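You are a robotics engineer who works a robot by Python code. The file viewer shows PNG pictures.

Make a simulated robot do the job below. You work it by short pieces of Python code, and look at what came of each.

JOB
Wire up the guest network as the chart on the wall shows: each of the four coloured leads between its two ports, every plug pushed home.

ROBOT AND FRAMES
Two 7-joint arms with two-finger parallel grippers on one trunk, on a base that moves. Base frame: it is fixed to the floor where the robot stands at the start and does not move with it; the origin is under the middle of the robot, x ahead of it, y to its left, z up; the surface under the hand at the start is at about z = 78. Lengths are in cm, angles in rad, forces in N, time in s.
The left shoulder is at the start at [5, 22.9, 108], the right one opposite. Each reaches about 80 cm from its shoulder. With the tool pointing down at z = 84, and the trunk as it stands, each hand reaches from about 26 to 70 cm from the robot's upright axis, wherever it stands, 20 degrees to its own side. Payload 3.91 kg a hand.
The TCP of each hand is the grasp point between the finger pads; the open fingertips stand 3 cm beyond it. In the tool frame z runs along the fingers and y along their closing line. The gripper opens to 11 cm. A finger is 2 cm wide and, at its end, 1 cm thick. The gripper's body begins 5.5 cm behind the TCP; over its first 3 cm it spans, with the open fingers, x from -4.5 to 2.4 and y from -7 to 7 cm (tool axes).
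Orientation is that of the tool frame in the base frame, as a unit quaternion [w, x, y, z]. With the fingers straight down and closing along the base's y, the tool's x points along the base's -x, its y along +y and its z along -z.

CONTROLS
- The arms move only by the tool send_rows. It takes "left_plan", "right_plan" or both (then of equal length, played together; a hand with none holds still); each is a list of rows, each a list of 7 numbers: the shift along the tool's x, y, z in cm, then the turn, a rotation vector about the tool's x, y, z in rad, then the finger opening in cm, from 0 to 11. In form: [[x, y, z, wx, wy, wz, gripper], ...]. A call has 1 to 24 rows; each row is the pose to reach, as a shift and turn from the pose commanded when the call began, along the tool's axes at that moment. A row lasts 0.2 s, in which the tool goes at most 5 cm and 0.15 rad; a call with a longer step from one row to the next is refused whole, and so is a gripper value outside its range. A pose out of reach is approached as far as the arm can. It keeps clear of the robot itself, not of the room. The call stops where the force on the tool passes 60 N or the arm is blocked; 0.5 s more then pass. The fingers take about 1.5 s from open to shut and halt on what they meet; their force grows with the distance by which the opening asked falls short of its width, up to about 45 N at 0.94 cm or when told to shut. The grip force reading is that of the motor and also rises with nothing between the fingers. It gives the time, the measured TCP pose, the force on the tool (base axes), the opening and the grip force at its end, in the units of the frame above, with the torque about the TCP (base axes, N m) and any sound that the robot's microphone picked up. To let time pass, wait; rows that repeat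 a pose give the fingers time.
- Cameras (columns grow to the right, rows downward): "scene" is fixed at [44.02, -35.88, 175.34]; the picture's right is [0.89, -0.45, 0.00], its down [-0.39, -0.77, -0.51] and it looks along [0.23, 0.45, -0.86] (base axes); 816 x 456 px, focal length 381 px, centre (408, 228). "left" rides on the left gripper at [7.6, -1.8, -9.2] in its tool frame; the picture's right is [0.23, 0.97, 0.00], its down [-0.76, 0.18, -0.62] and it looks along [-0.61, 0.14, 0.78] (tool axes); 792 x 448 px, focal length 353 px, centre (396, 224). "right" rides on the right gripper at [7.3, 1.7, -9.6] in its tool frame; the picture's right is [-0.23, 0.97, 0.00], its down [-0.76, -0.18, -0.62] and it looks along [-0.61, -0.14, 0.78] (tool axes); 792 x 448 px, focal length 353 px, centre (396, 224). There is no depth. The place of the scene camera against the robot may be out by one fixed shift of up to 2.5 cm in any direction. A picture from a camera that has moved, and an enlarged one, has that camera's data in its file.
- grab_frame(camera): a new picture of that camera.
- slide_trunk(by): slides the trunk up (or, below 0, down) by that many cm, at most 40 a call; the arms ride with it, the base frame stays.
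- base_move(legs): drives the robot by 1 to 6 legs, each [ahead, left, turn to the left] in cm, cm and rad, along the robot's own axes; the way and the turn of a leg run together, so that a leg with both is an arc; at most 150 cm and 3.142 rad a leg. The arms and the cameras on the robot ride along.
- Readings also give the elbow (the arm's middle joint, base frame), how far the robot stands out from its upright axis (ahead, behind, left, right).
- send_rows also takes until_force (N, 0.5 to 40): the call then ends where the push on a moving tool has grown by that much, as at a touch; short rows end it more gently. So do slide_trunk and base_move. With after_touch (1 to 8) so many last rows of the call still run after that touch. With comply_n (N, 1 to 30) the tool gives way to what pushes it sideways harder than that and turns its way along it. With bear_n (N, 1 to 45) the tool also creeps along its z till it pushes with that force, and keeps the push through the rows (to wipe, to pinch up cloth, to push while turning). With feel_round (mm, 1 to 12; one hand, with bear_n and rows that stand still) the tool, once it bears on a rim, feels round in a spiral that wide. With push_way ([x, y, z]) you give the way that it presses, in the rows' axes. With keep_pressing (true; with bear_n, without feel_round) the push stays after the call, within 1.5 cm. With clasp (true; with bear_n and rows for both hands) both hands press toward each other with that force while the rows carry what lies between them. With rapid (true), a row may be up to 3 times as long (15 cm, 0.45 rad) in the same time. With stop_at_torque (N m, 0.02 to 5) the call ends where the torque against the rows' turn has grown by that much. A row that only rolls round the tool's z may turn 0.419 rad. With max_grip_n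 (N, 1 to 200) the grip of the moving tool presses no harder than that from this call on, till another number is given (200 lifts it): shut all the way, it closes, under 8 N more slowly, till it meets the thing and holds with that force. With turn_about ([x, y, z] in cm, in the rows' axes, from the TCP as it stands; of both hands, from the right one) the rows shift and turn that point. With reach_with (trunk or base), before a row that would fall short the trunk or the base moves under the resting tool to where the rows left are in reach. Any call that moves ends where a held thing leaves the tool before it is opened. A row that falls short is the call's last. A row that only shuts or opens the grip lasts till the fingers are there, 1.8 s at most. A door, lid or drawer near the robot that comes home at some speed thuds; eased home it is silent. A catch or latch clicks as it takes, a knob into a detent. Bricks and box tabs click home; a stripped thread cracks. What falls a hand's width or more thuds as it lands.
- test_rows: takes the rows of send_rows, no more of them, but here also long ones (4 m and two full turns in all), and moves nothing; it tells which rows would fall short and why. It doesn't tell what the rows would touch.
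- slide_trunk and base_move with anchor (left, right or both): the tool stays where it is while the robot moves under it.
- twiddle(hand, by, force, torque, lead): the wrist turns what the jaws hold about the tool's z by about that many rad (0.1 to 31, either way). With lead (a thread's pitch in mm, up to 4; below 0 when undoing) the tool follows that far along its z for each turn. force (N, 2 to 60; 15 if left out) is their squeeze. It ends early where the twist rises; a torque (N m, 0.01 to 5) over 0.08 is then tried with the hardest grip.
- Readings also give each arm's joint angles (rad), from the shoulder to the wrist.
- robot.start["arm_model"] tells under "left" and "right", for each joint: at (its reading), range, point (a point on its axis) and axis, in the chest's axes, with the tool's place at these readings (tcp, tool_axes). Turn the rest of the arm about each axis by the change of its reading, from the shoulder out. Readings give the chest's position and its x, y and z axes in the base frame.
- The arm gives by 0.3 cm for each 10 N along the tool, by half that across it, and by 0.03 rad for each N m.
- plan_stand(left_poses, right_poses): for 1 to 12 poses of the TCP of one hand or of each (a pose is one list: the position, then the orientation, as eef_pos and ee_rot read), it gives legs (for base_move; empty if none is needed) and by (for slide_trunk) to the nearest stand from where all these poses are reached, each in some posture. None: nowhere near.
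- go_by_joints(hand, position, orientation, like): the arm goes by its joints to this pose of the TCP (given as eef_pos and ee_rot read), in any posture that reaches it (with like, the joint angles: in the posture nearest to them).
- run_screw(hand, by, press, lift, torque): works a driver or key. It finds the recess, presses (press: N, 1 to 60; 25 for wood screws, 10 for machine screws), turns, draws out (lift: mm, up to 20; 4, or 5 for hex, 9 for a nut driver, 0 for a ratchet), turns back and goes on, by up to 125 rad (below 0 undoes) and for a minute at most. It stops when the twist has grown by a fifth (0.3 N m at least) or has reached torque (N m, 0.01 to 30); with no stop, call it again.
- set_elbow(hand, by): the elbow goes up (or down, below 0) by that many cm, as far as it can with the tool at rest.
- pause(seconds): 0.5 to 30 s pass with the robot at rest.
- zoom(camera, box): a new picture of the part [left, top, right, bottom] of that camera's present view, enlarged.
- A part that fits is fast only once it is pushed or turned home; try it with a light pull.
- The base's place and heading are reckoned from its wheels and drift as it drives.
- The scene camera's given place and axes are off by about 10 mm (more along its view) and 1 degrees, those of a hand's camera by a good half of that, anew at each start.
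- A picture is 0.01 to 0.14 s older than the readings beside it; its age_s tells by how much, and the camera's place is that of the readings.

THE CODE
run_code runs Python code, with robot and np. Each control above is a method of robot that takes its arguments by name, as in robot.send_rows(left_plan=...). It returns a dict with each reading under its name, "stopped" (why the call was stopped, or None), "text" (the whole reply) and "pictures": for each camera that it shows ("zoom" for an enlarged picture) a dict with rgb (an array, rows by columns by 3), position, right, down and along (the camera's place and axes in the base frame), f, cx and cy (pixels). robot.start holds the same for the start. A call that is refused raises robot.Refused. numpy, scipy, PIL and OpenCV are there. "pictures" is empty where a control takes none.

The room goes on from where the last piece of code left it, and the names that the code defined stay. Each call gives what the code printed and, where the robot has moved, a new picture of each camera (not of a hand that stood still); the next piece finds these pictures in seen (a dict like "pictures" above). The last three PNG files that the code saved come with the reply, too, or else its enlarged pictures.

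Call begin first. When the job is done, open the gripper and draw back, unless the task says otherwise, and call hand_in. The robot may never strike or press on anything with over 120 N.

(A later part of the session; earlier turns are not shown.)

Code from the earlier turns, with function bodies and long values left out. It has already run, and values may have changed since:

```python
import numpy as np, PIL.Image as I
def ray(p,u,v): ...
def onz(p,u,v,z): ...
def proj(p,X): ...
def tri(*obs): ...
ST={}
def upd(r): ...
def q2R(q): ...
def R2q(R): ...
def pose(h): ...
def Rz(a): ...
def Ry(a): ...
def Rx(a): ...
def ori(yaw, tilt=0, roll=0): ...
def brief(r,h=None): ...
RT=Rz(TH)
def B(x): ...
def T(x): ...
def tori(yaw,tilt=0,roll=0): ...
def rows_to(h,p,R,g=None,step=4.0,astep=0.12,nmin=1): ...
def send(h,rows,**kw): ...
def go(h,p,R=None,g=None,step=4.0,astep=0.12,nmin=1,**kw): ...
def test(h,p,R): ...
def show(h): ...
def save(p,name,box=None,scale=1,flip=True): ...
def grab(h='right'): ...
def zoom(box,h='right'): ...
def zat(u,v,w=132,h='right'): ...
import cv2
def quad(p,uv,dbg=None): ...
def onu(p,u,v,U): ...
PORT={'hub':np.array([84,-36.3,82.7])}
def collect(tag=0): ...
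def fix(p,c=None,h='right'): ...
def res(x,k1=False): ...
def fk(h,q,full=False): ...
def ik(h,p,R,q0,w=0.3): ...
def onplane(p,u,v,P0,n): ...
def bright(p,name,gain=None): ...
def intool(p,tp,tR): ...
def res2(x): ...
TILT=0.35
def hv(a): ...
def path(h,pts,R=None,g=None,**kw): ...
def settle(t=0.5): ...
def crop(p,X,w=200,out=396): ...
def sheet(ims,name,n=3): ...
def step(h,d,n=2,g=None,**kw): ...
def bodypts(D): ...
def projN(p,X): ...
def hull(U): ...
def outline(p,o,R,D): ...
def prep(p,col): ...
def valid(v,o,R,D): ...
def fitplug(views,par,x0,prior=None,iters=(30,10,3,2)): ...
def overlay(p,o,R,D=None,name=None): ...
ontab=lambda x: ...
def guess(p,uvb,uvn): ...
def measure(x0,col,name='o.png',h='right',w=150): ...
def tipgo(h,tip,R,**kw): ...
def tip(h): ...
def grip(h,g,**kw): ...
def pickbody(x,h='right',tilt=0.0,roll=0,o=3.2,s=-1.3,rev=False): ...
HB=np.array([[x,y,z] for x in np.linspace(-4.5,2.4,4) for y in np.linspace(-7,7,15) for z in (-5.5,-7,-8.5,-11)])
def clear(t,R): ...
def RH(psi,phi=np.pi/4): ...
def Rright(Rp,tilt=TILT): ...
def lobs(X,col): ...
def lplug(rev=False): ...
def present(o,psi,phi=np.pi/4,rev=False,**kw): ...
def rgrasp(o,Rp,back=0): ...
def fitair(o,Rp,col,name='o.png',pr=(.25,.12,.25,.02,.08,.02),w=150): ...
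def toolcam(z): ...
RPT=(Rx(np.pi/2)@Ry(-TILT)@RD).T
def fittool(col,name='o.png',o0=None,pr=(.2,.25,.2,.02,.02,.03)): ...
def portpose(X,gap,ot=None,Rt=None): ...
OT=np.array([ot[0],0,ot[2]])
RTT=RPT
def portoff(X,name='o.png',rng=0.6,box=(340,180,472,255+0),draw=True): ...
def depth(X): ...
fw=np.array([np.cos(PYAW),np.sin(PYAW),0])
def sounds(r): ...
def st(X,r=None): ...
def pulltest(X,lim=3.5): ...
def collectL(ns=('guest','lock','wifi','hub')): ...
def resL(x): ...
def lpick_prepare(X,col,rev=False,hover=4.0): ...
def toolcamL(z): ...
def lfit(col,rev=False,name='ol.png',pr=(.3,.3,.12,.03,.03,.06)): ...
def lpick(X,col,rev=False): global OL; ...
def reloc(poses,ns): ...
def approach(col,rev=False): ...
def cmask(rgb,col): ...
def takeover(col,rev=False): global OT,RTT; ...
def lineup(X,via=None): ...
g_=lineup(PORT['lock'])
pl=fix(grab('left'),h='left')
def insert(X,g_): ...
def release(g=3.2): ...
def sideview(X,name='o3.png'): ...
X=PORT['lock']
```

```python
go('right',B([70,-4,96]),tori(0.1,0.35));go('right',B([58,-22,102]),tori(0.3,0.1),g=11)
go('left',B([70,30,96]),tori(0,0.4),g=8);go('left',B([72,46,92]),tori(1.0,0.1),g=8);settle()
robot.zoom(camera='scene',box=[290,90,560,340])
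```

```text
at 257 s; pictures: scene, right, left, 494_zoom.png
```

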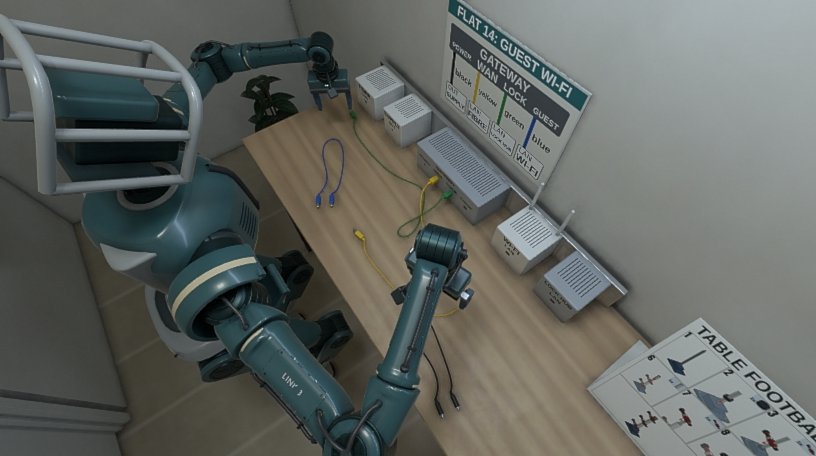

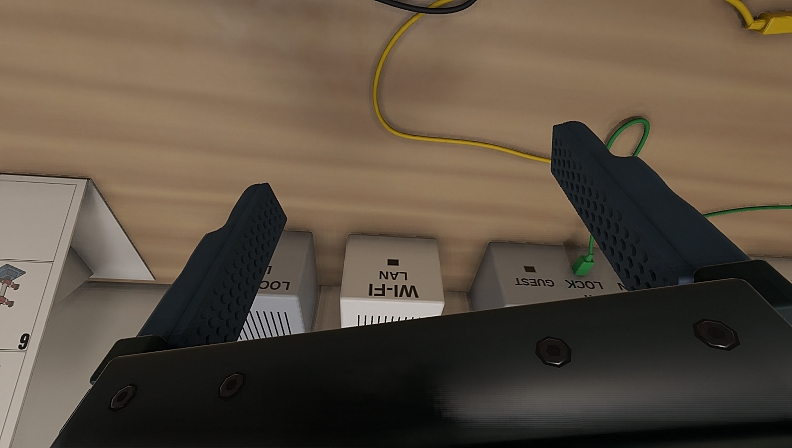

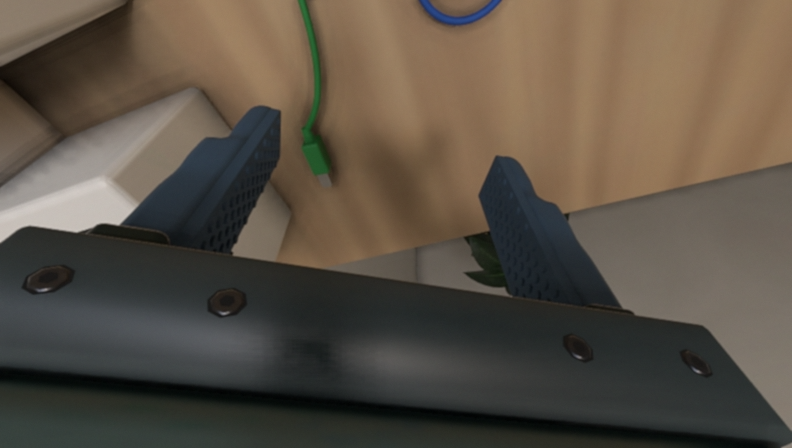

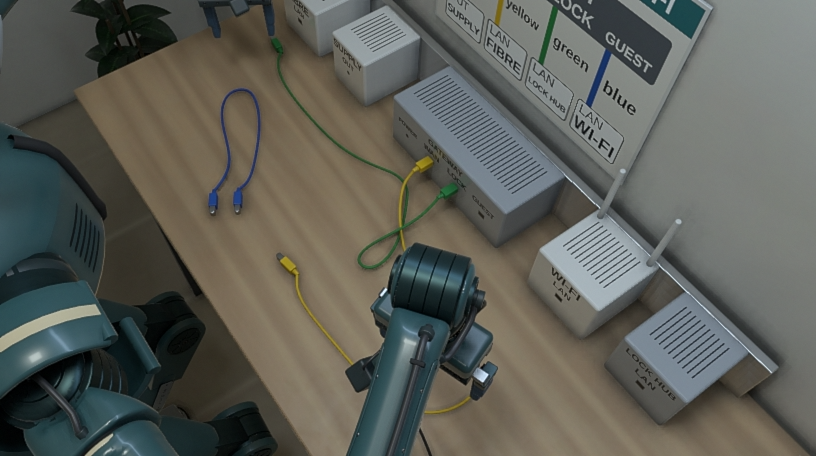

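```python
go('right',B([68,4,96]),tori(0.2,-0.25),g=11);settle();show('right')
W1=fix(grab())
go('right',B([68,-4,92]),tori(1.3,0.1),g=11);settle();show('right')
W2=fix(grab());I.fromarray(W1['rgb']).save('o1.png')
```

```text
right T [68.21  4.03 95.84] F [-0.46 -0.33 -0.7 ] Tq [0.   0.   0.07] open 11.0 gf 0.1 q [1.651, 0.452, -1.588, 1.431, 1.819, -1.777, 0.801] elb [ 54.21 -18.65 113.01] t 259.8
right T [67.86 -4.14 92.04] F [ 0.87 -0.86  0.1 ] Tq [ 0.01 -0.01  0.04] open 11.0 gf 0.1 q [1.517, 0.838, -1.503, 1.772, 1.58, -1.513, -0.372] elb [ 47.9  -28.79 110.02] t 262.7
at 263 s; pictures: scene, right, o1.png
```

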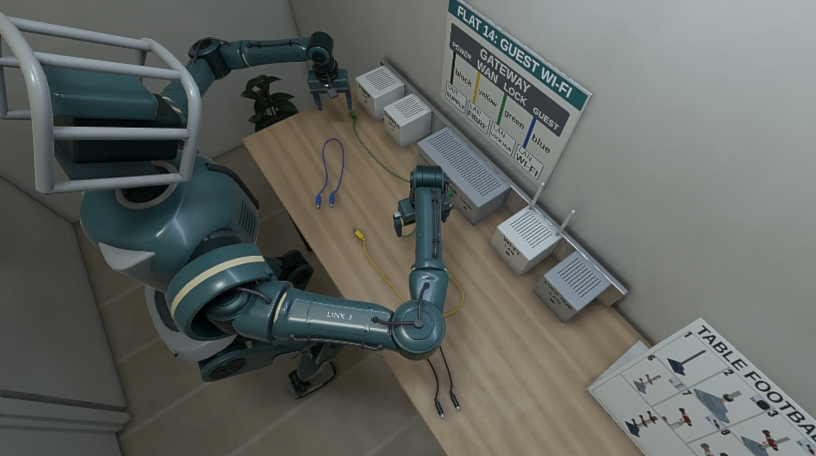

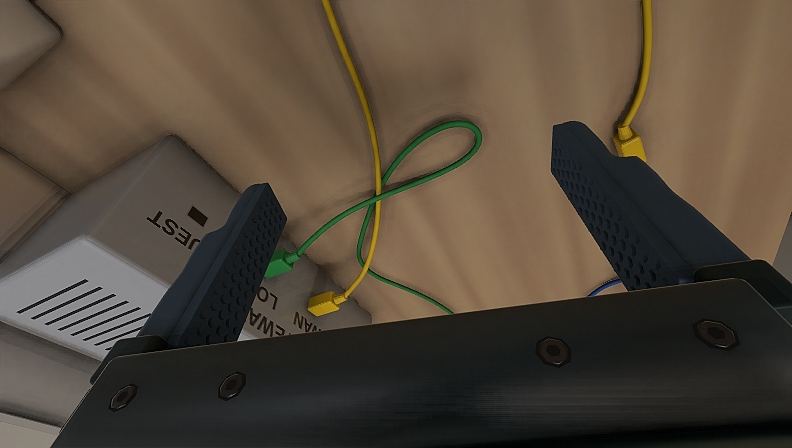

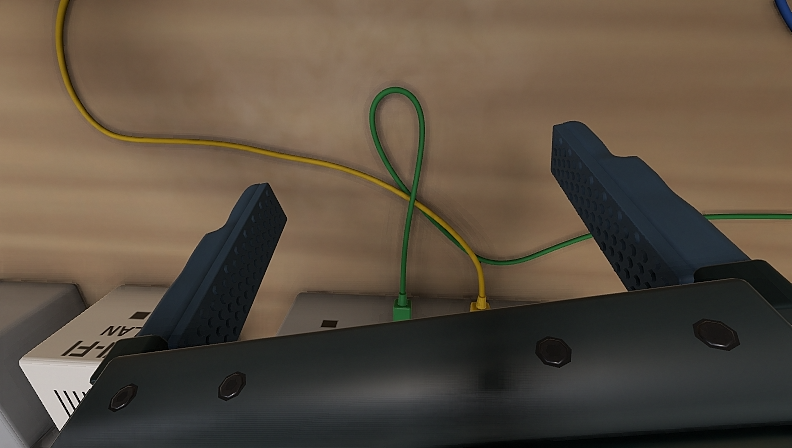

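```python
go('right',B([58,-25,102]),tori(0.3,0.2),g=4)
p=fix(grab('left'),h='left');G2=measure(guess(p,(307,130),(326,185)),'g','o1.png',h='left',w=132)
hd,sd=hv(G2[2]);RLg=tori(G2[2]-np.pi,0.0,0.3);tg=np.r_[G2[:2],78.85]-1.3*hd
def clear(t,R,U=84.6):
    P=(HB@R.T+B(t)-3*R[:,2])@RT
    d=np.hypot(np.clip(U-P[:,0],0,None),np.clip(P[:,2]-88.4,0,None));return round(d.min(),2),round(P[:,2].min(),1)
print(clear(tg,RLg))
go('left',B([72,48,94]),tori(-0.3,0.0),g=2.6);print(test('left',B(tg)-3*RLg[:,2],RLg))
tipgo('left',tg-T(RLg[:,2])*8,RLg);tipgo('left',tg-T(RLg[:,2])*2.5,RLg,step=1.5);settle();show('left')
G2b=measure(G2,'g','o2.png',h='left',w=200)
```

```text
plug [79.983, 51.623, 1.464] 2.16 [107]
(np.float64(0.73), np.float64(84.9))
every row is in reach
left T [78.13 50.55 84.2 ] F [-0.61 -0.61  0.6 ] Tq [ 0.04 -0.03 -0.03] open 2.56 gf 0.0 q [1.278, 0.946, -1.407, 1.417, 1.297, -1.194, -1.178] elb [ 45.    63.19 105.92] t 271.9
plug [80.186, 51.442, 1.402] 2.82 [88]
at 272 s; pictures: scene, right, left, o1.png, o2.png
```

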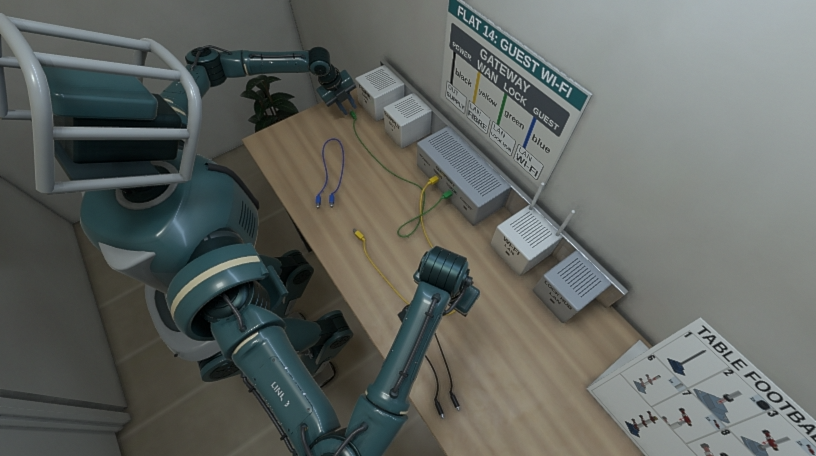

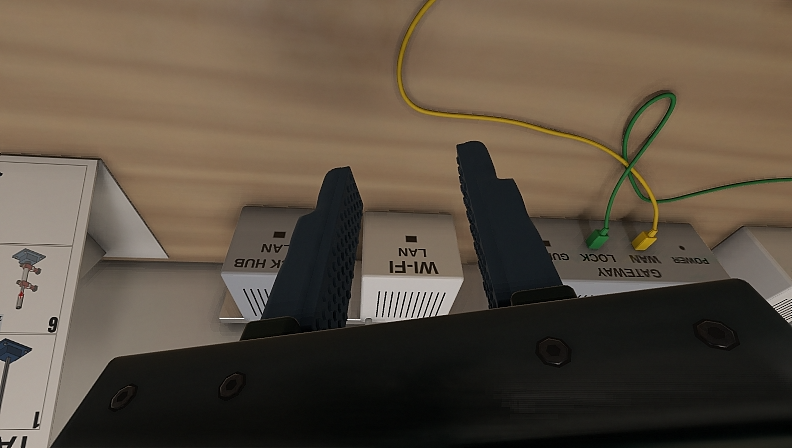

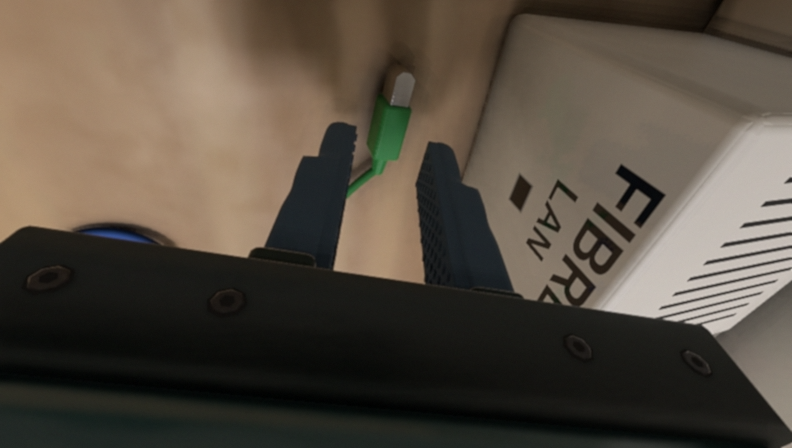

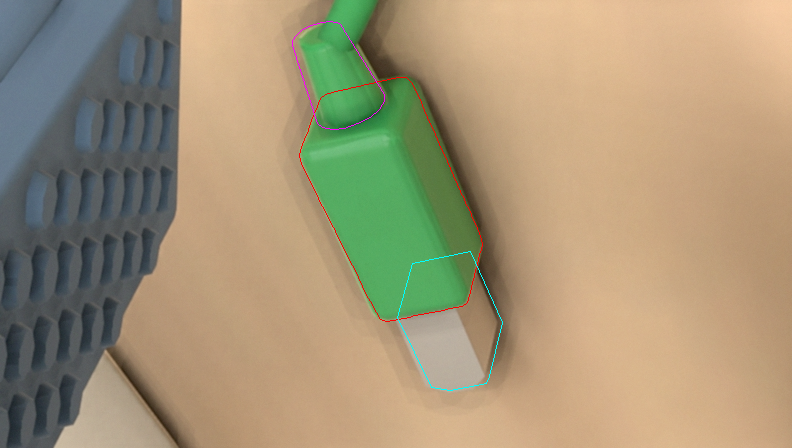

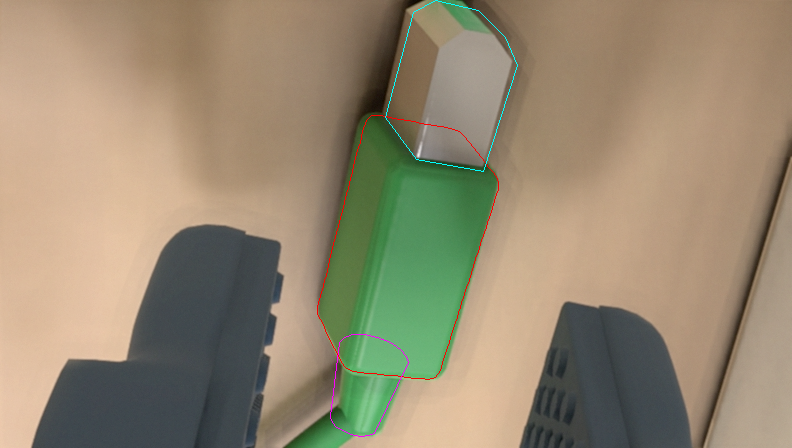

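```python
tg=np.r_[(G2[:2]+G2b[:2])/2,78.9]-1.3*hd
r=tipgo('left',tg,RLg,step=.4,until_force=4);print(tip('left'),tg)
grip('left',0);step('left',[-1.5,0,3],3)
if 1.0<ST['left_opening']<1.35:
    for t_,y_ in [([75,48,86],-1.6),([68,40,93],-1.05),([60,29,96],-0.35),([54,16,96],0.35)]:
        r=tipgo('left',t_,tori(y_,0),step=2.5,astep=.1)
        if r['stopped']: break
settle();show('left')
```

```text
[80.08 50.31 78.83] [79.95 50.24 78.9 ]
left open 1.14 gf 44.8
left T [53.92 16.13 98.82] F [ 0.54  0.21 -0.8 ] Tq [-0.03  0.01  0.02] open 1.17 gf 44.5 q [1.634, 0.29, -1.4, 1.979, 1.707, -1.717, 2.059] elb [ 56.11  45.57 113.44] t 282.9
at 283 s; pictures: scene, left
```

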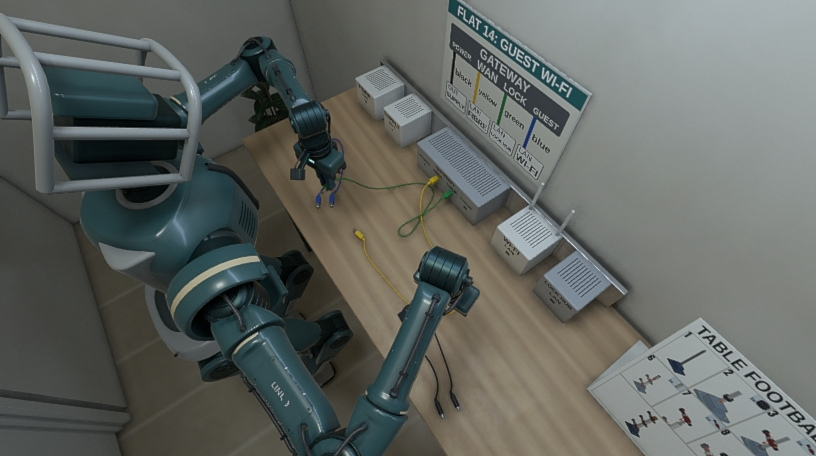

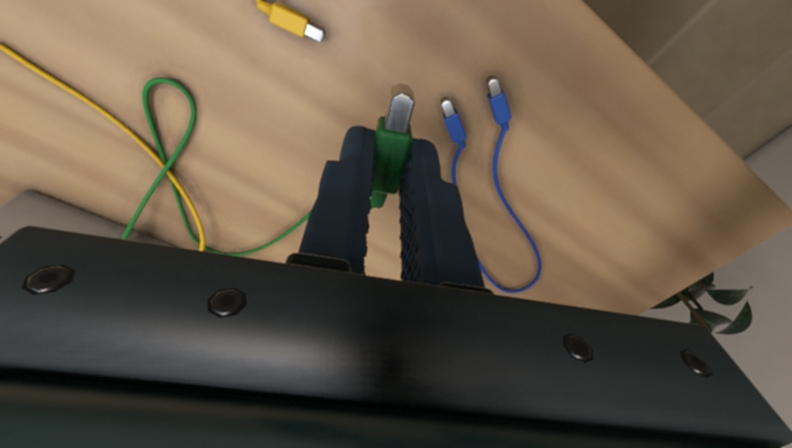

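```python
tipgo('left',[51,18,94],tori(0.6,0),step=2.5,astep=.1)
r=upd(robot.base_move(legs=[[0,-22,0]]));print(r['stopped'],ST['robot x, y, heading'],T([*ST['robot x, y, heading'][:2],0]));show('left')
r=tipgo('left',[56,-12,88],tori(1.0,0),step=2,astep=.1);show('left')
```

```text
None [21.47, -2.5, 0.162] [20.76 -6.03  0.  ]
left T [50.79 -3.99 97.2 ] F [-0.38 -1.05 -1.1 ] Tq [ 0.01  0.01 -0.03] open 1.17 gf 45.4 q [1.613, 0.346, -1.426, 2.133, 1.688, -1.681, 2.405] elb [ 55.68  25.65 112.64] t 286.2
left T [ 55.89 -11.77  91.14] F [-0.08  0.12 -0.1 ] Tq [-0.04 -0.01 -0.02] open 1.17 gf 45.1 q [1.518, 0.103, -1.553, 1.77, 1.517, -1.592, 2.67] elb [ 56.77  18.02 109.68] t 287.9
at 288 s; pictures: scene, right, left
```

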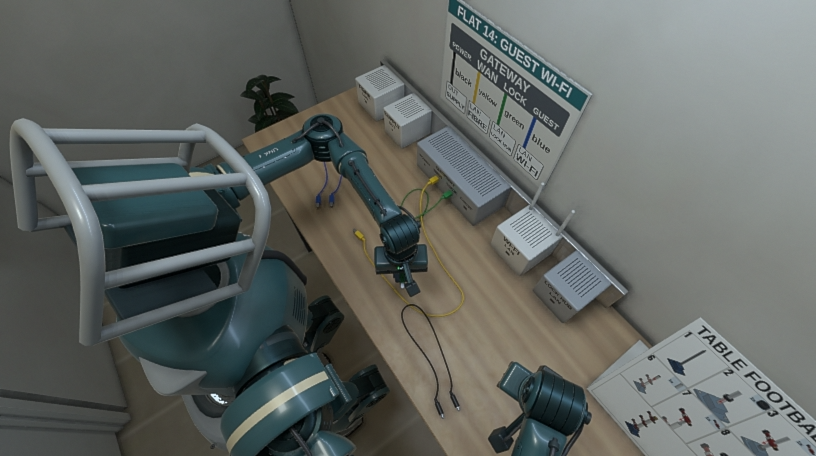

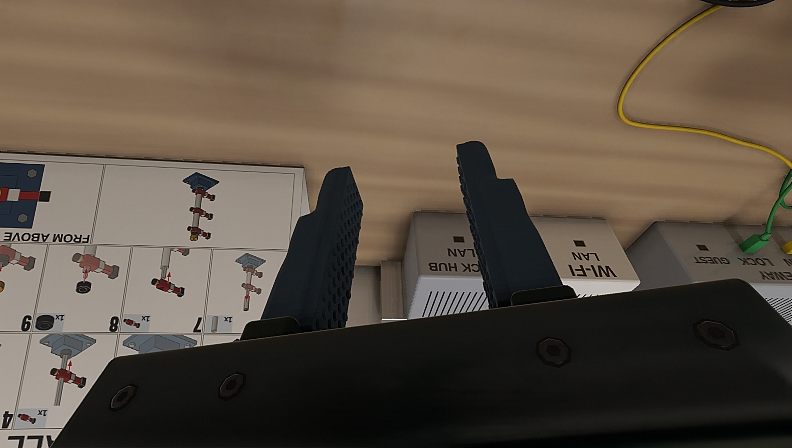

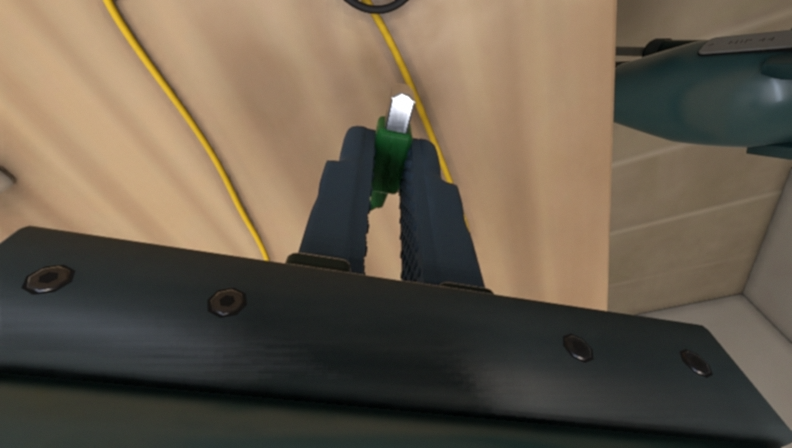

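```python
R=tori(1.15,0)
tipgo('left',[62,-15,81],R,step=2);tipgo('left',[62,-15,78.6],R,step=.4,until_force=3);print(tip('left'));grip('left',3.5);step('left',[0,0,5],3)
go('left',B([63,-8,94]),tori(-0.3,0),g=8);go('left',B([63,-9,92]),tori(-1.8,0),g=8);settle();show('left')
go('right',B([62,-32,98]),tori(1.0,0.4),g=11)
```

```text
[ 61.9  -15.14  78.73]
left open 3.48 gf 0.0
left T [62.8  -9.13 92.  ] F [ 0.38 -0.17  0.6 ] Tq [-0.01 -0.03  0.04] open 7.93 gf 0.0 q [1.511, 0.171, -1.506, 1.599, 1.513, -1.627, -0.37] elb [ 56.66  20.45 109.34] t 299.4
at 301 s; pictures: scene, right, left
```

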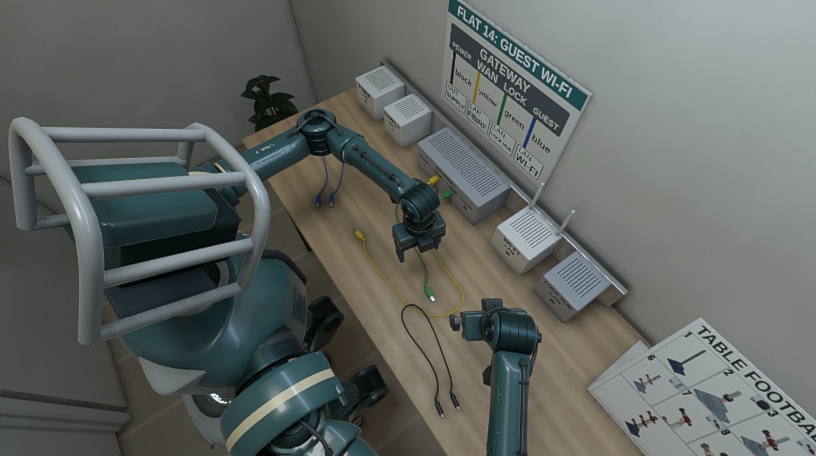

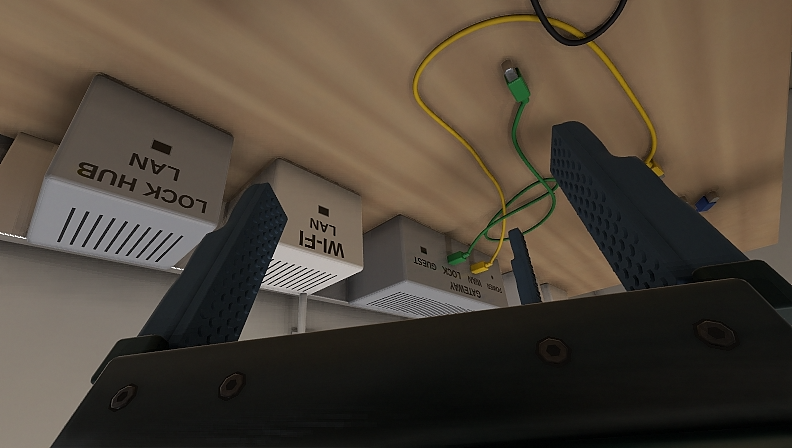

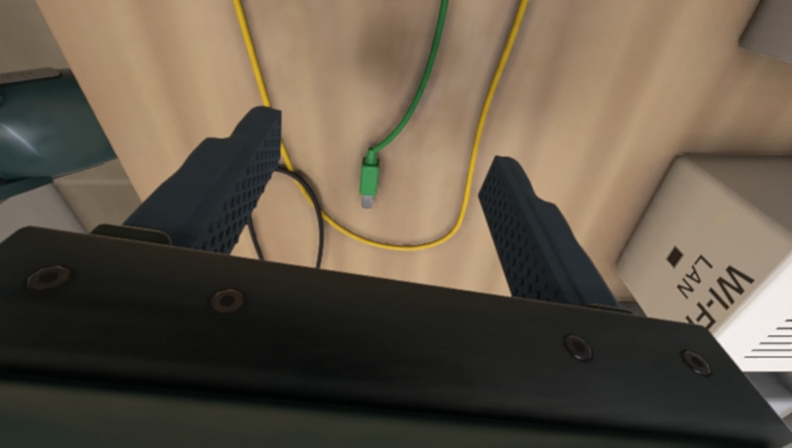

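```python
p=fix(grab('left'),h='left');G2=measure(guess(p,(373,150),(367,208)),'g','o1.png',h='left',w=132)
bright(zoom([420,110,620,290]),'o2.png')
go('left',B([68,12,100]),tori(-1.0,-0.2),g=11);settle()
```

```text
plug [61.285, -17.408, -1.71] 4.16 [109]
at 304 s; pictures: scene, left, o1.png, o2.png
```

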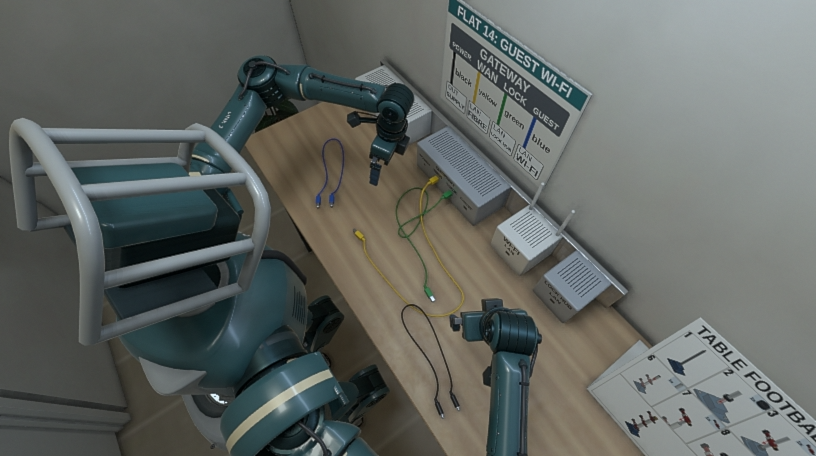

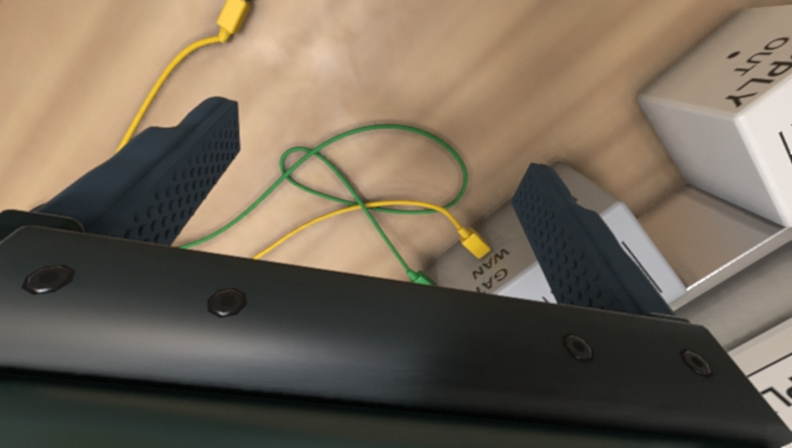

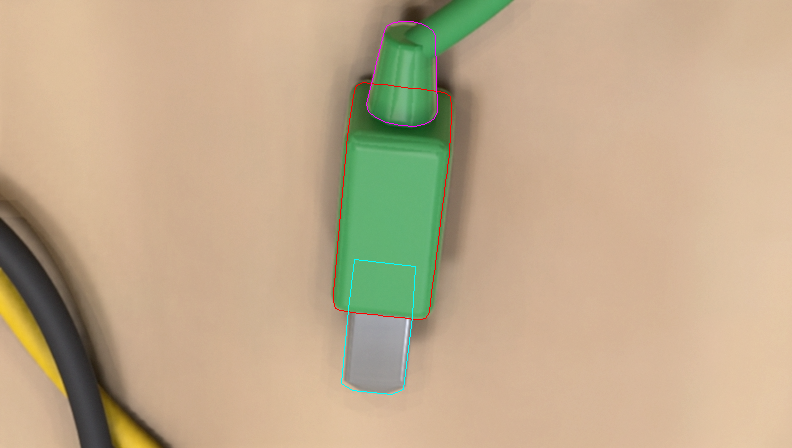

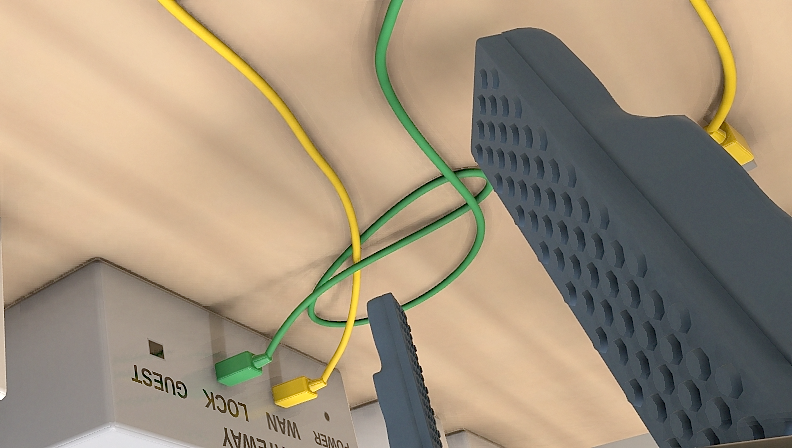

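```python
go('right',B([60,-40,100]),tori(0.5,0.4),g=3.6)
go('left',B([62,-10,92]),tori(-1.7,0),g=3.2)
G2=lpick_prepare(G2,'g')
lpick(G2,'g')
```

```text
plug [61.171, -17.373, -1.74] 3.73 [106]
tip [ 61.02 -18.72  78.16] [ 60.96 -18.6   78.25]
in left tool [1.36, -0.16, 2.45] [-0.058, 0.002, 0.037] 0.56 [108]
left open 0.63 gf 45.2
in left tool [1.17, -0.02, 2.41] [-0.033, 0.019, 0.011] 0.68 [88]
left T [ 60.85 -18.47  84.28] F [-0.44 -0.23 -0.2 ] Tq [0.   0.01 0.01] open 0.63 gf 44.6 q [1.499, -0.14, -1.733, 1.321, 1.539, -1.407, -0.272] elb [ 56.05  10.54 108.16] t 314.8
at 315 s; pictures: scene, right, left, o.png, ol1.png, ol2.png
```

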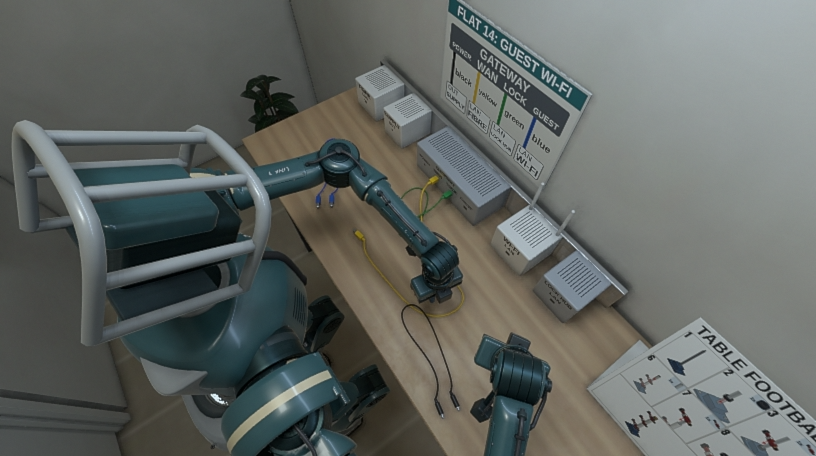

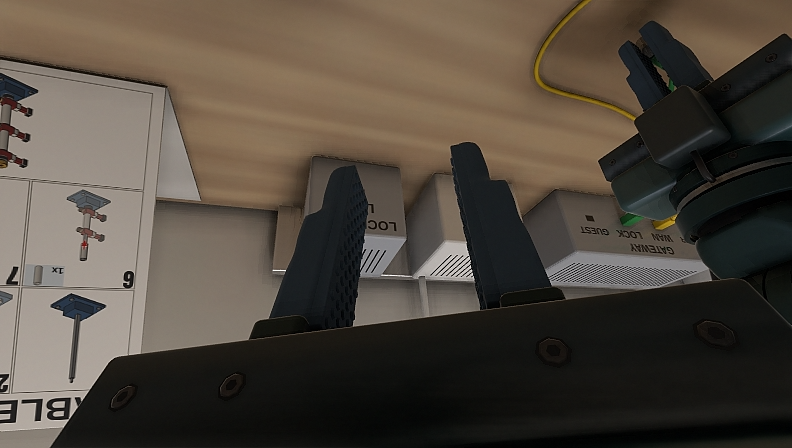

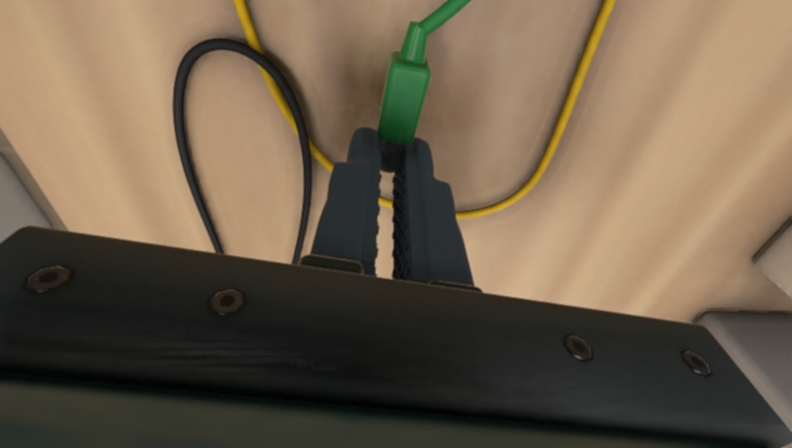

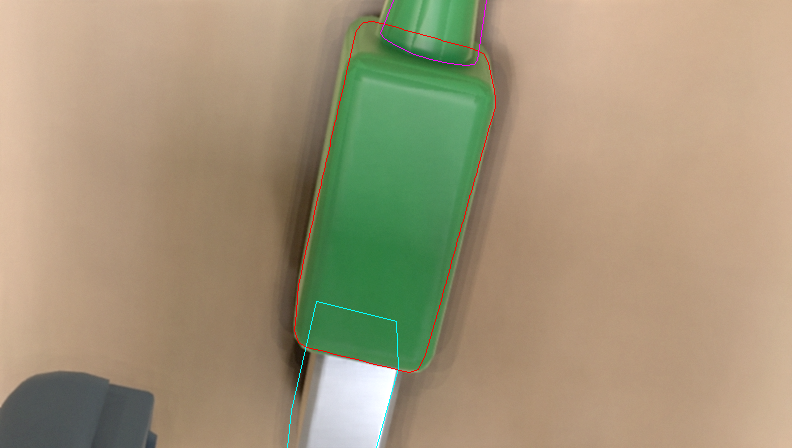

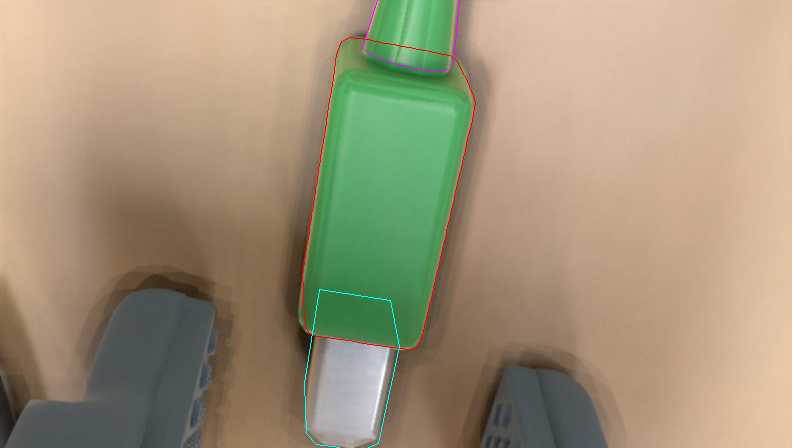

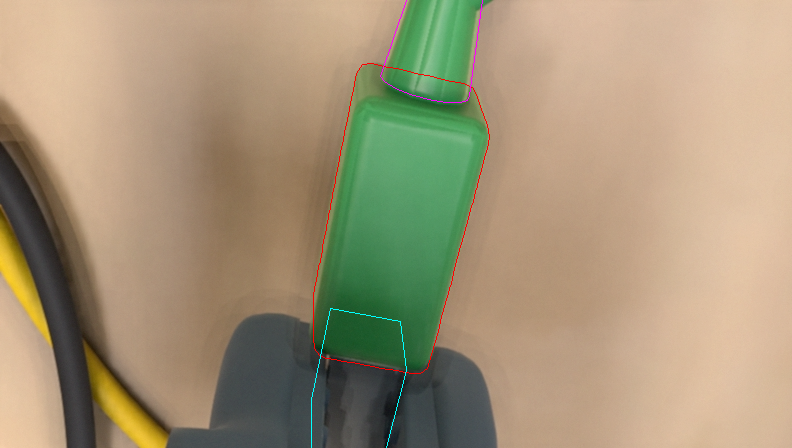

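```python
tipgo('left',[52,-12,83],tori(-1.74,0),step=2);tipgo('left',[49,-8,83],tori(-1.5,0),step=2)
x=reloc([(73,-35,88,0.0,0.5),(72,-28,89,0.1,0.5),(73,-30,90,0.5,0.4)],('guest','wifi','hub'))
go('right',B([58,-30,98]),tori(0.4,0.4,0.4),g=3.6)
tipgo('left',[54,-10,86],tori(-0.6,0,-0.3),step=2)
present([63,-8,88],0.35,step=2.5,astep=.1);settle();show('left')
robot.zoom(camera='scene',box=[330,160,530,340])
```

```text
[('hub', array([6.4, 0.8]))]
[('wifi', array([11.8,  0.8])), ('guest', array([17.5,  2. ]))]
[('wifi', array([11.5,  1.4]))]
shift [-0.094, 0.2, 0.0] rms 1.24 4
left T [63.51 -6.09 89.72] F [ 0.1  -0.02  0.  ] Tq [0.   0.01 0.01] open 0.63 gf 44.8 q [1.267, 0.693, -1.503, 2.026, 1.197, -0.778, 1.723] elb [ 49.68  35.37 103.85] t 329.1
at 329 s; pictures: scene, right, left, 571_zoom.png, 575_zoom.png, 580_zoom.png
```

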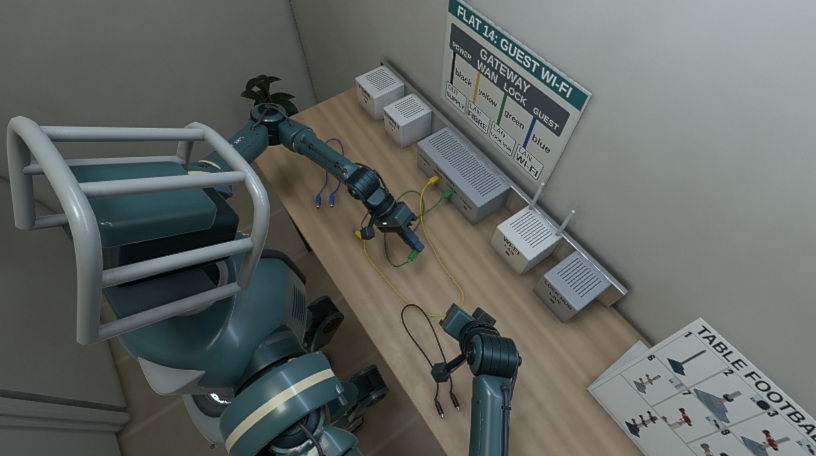

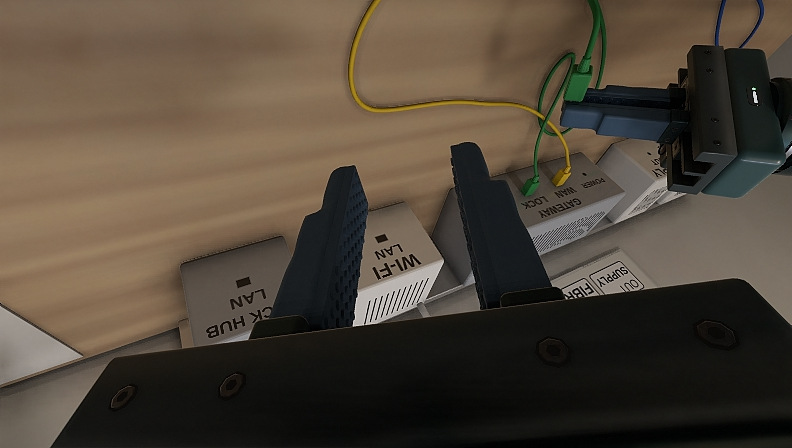

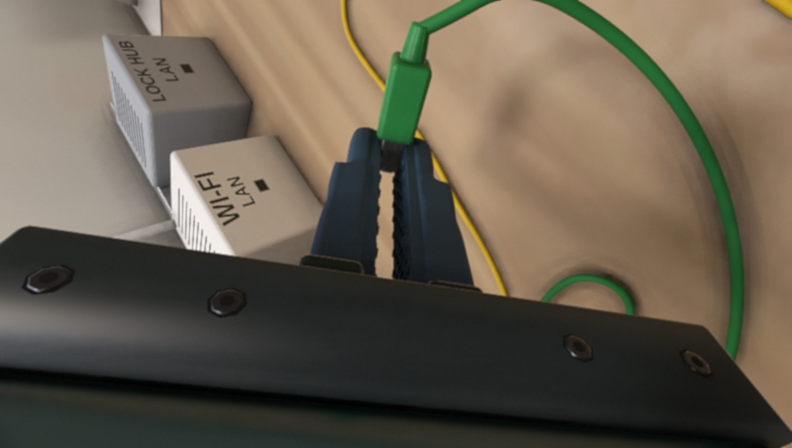

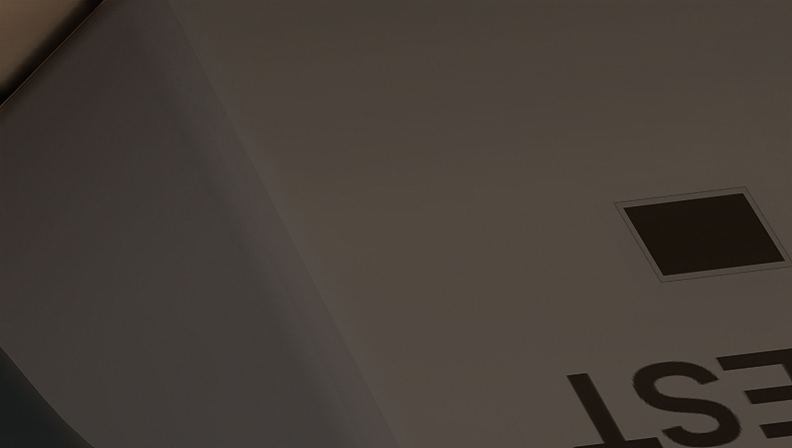

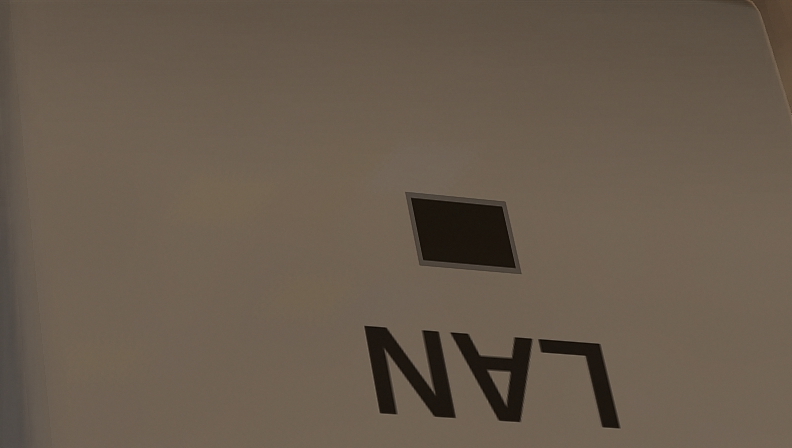

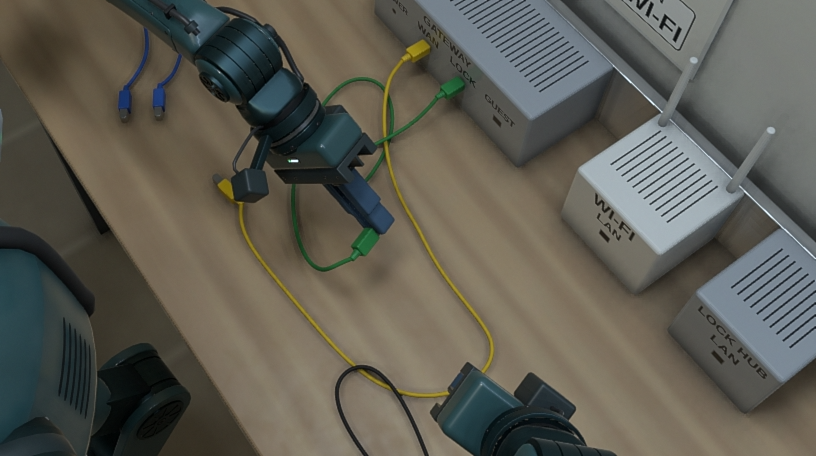

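```python
ot=approach('g')
if ot is not False: takeover('g')
```

```text
air [-0.453, -0.427, -0.015, 0.083, 0.018, 0.006] 1.41 [72]
fit far off
at 332 s; pictures: scene, right, o1.png
```

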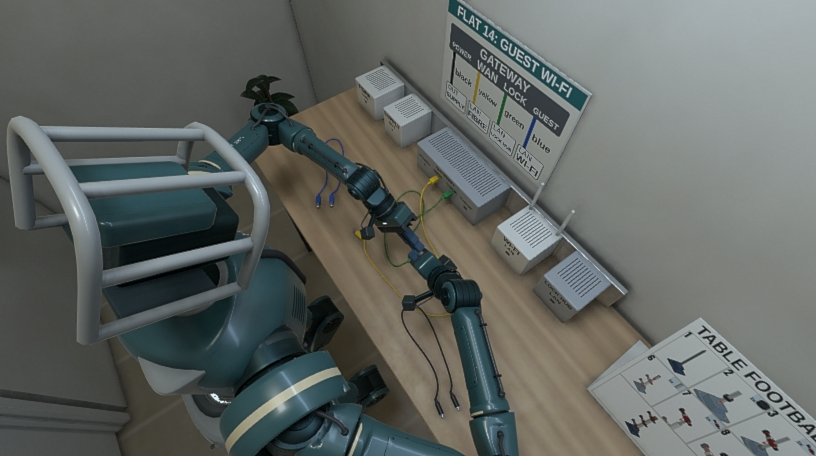

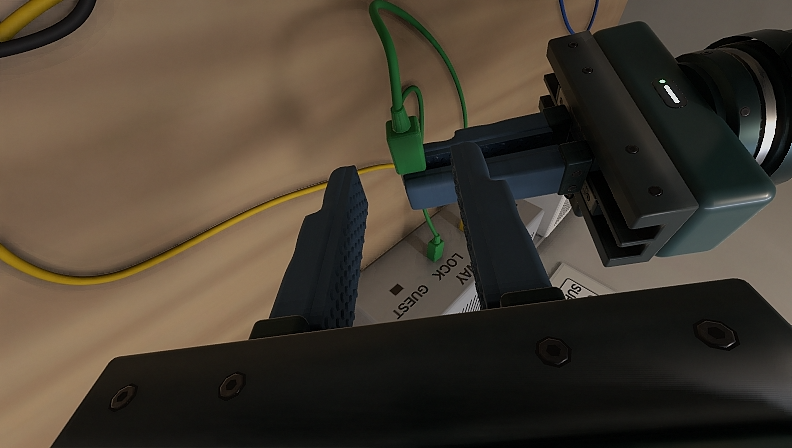

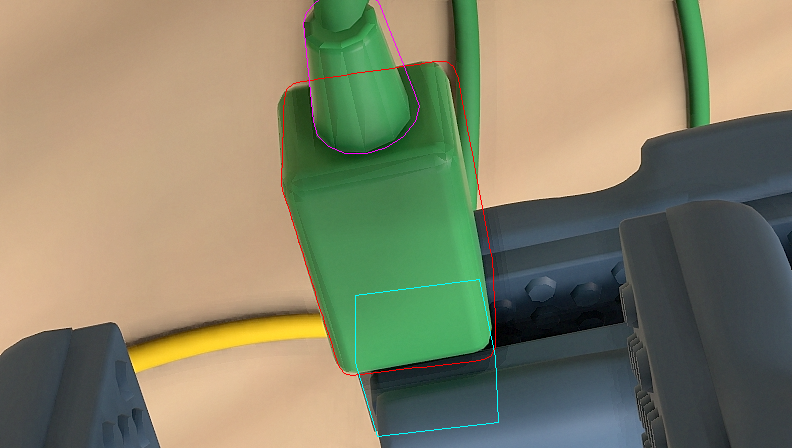

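```python
o,Rp=lplug();P,RR=rgrasp(o,Rp,1.8);go('right',P,RR,step=1.2);settle()
o2,_=fitair(o,Rp,'g','o1.png',pr=(.15,.08,.15,.01,.04,.01))
if np.linalg.norm(o2-o)<0.45:
    P,RR=rgrasp((o2+o)/2-0.1*Rp[:,0],Rp,0);r=go('right',P,RR,step=.5,until_force=4);settle()
    ot,Rt=fittool('g','o2.png',pr=(.25,.25,.25,.02,.04,.02))
```

```text
air [-0.093, -0.116, -0.218, 0.004, 0.022, -0.002] 0.8 [66]
in tool [-1.547, -0.026, 2.486] [-0.0, 0.023, -0.004] 0.74 [65]
at 335 s; pictures: scene, right, o1.png, o2.png
```

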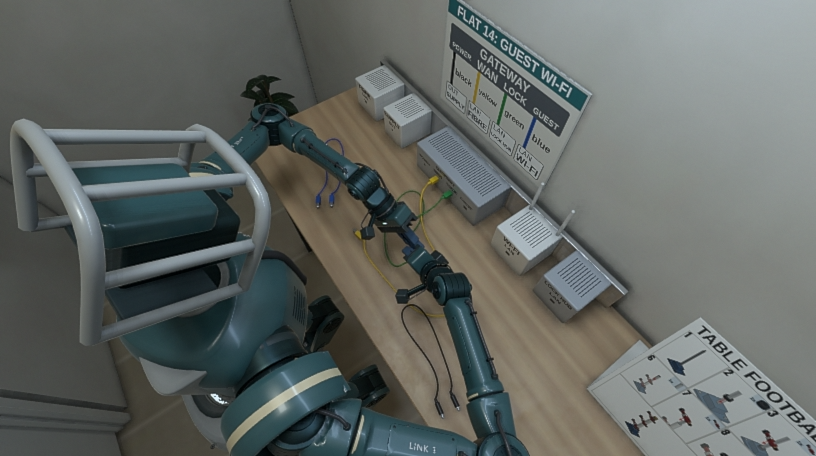

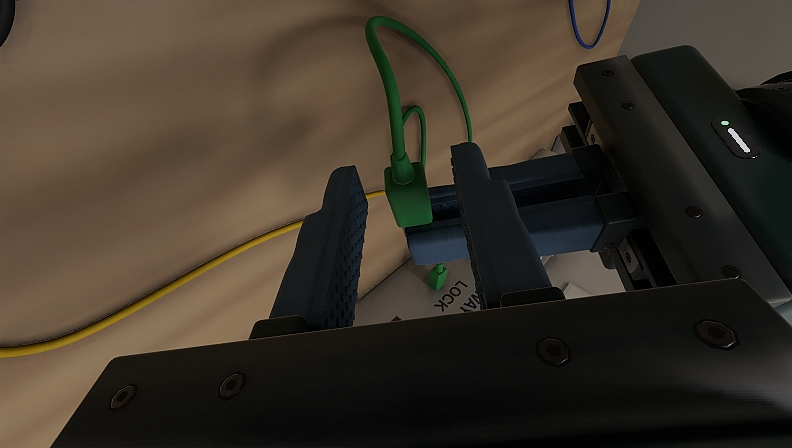

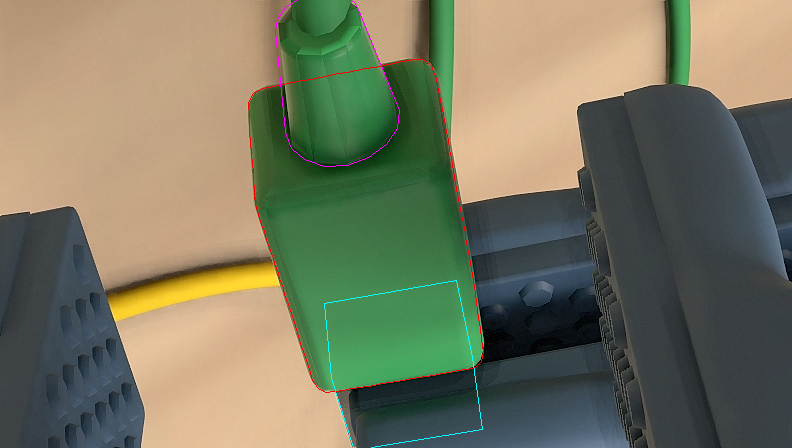

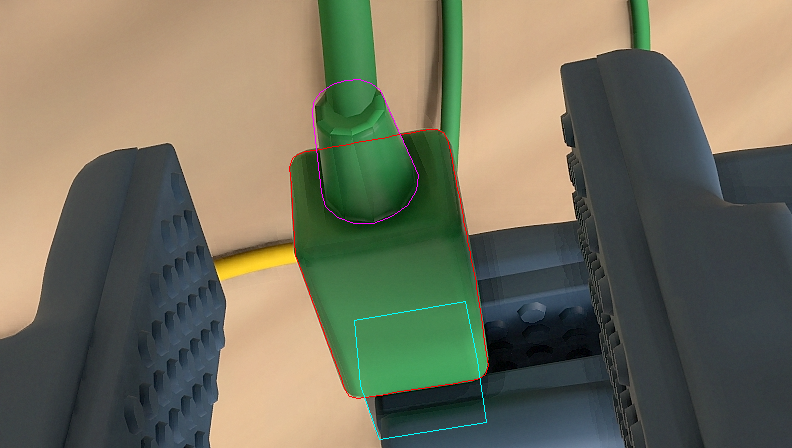

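```python
takeover('g')
go('left',B([60,14,102]),tori(-0.4,0.0),g=11)
Rr=tori(0,TILT)
for P_ in ([56,-14,86],[54,-24,85]):
    r=go('right',B(P_),Rr,step=2,astep=.1,until_force=4);show('right')
```

```text
in tool [-1.569, -0.029, 2.496] [0.003, 0.023, -0.017] 0.9 [64]
in tool [-1.558, -0.054, 2.612] [0.001, 0.025, -0.003] 0.9 [66]
right open 1.38 gf 44.9
right T [ 61.16 -10.28  89.27] F [-0.26 -0.36 -0.3 ] Tq [-0.02  0.   -0.02] open 1.38 gf 44.9 q [1.251, 0.869, -1.501, 2.046, 1.62, -0.709, 0.82] elb [ 46.01 -51.05 104.28] t 337.6
left open 2.99 gf 0.1
in tool [-1.554, -0.001, 2.577] [0.001, -0.0, -0.008] 0.62 [24]
right T [ 56.1  -14.1   86.13] F [-1.05 -0.23  0.1 ] Tq [ 0.02 -0.02 -0.01] open 1.38 gf 45.5 q [1.435, 0.559, -1.735, 2.278, 0.983, -1.539, 1.761] elb [ 52.68 -43.53 107.49] t 345.1
right T [ 54.01 -23.91  84.95] F [ 1.02  0.64 -0.4 ] Tq [0.01 0.01 0.02] open 1.38 gf 45.0 q [1.428, 0.97, -1.822, 2.464, 0.871, -1.403, 1.59] elb [ 44.37 -53.21 108.43] t 349.7
at 350 s; pictures: scene, right, left, o1.png, o2.png, o3.png
```

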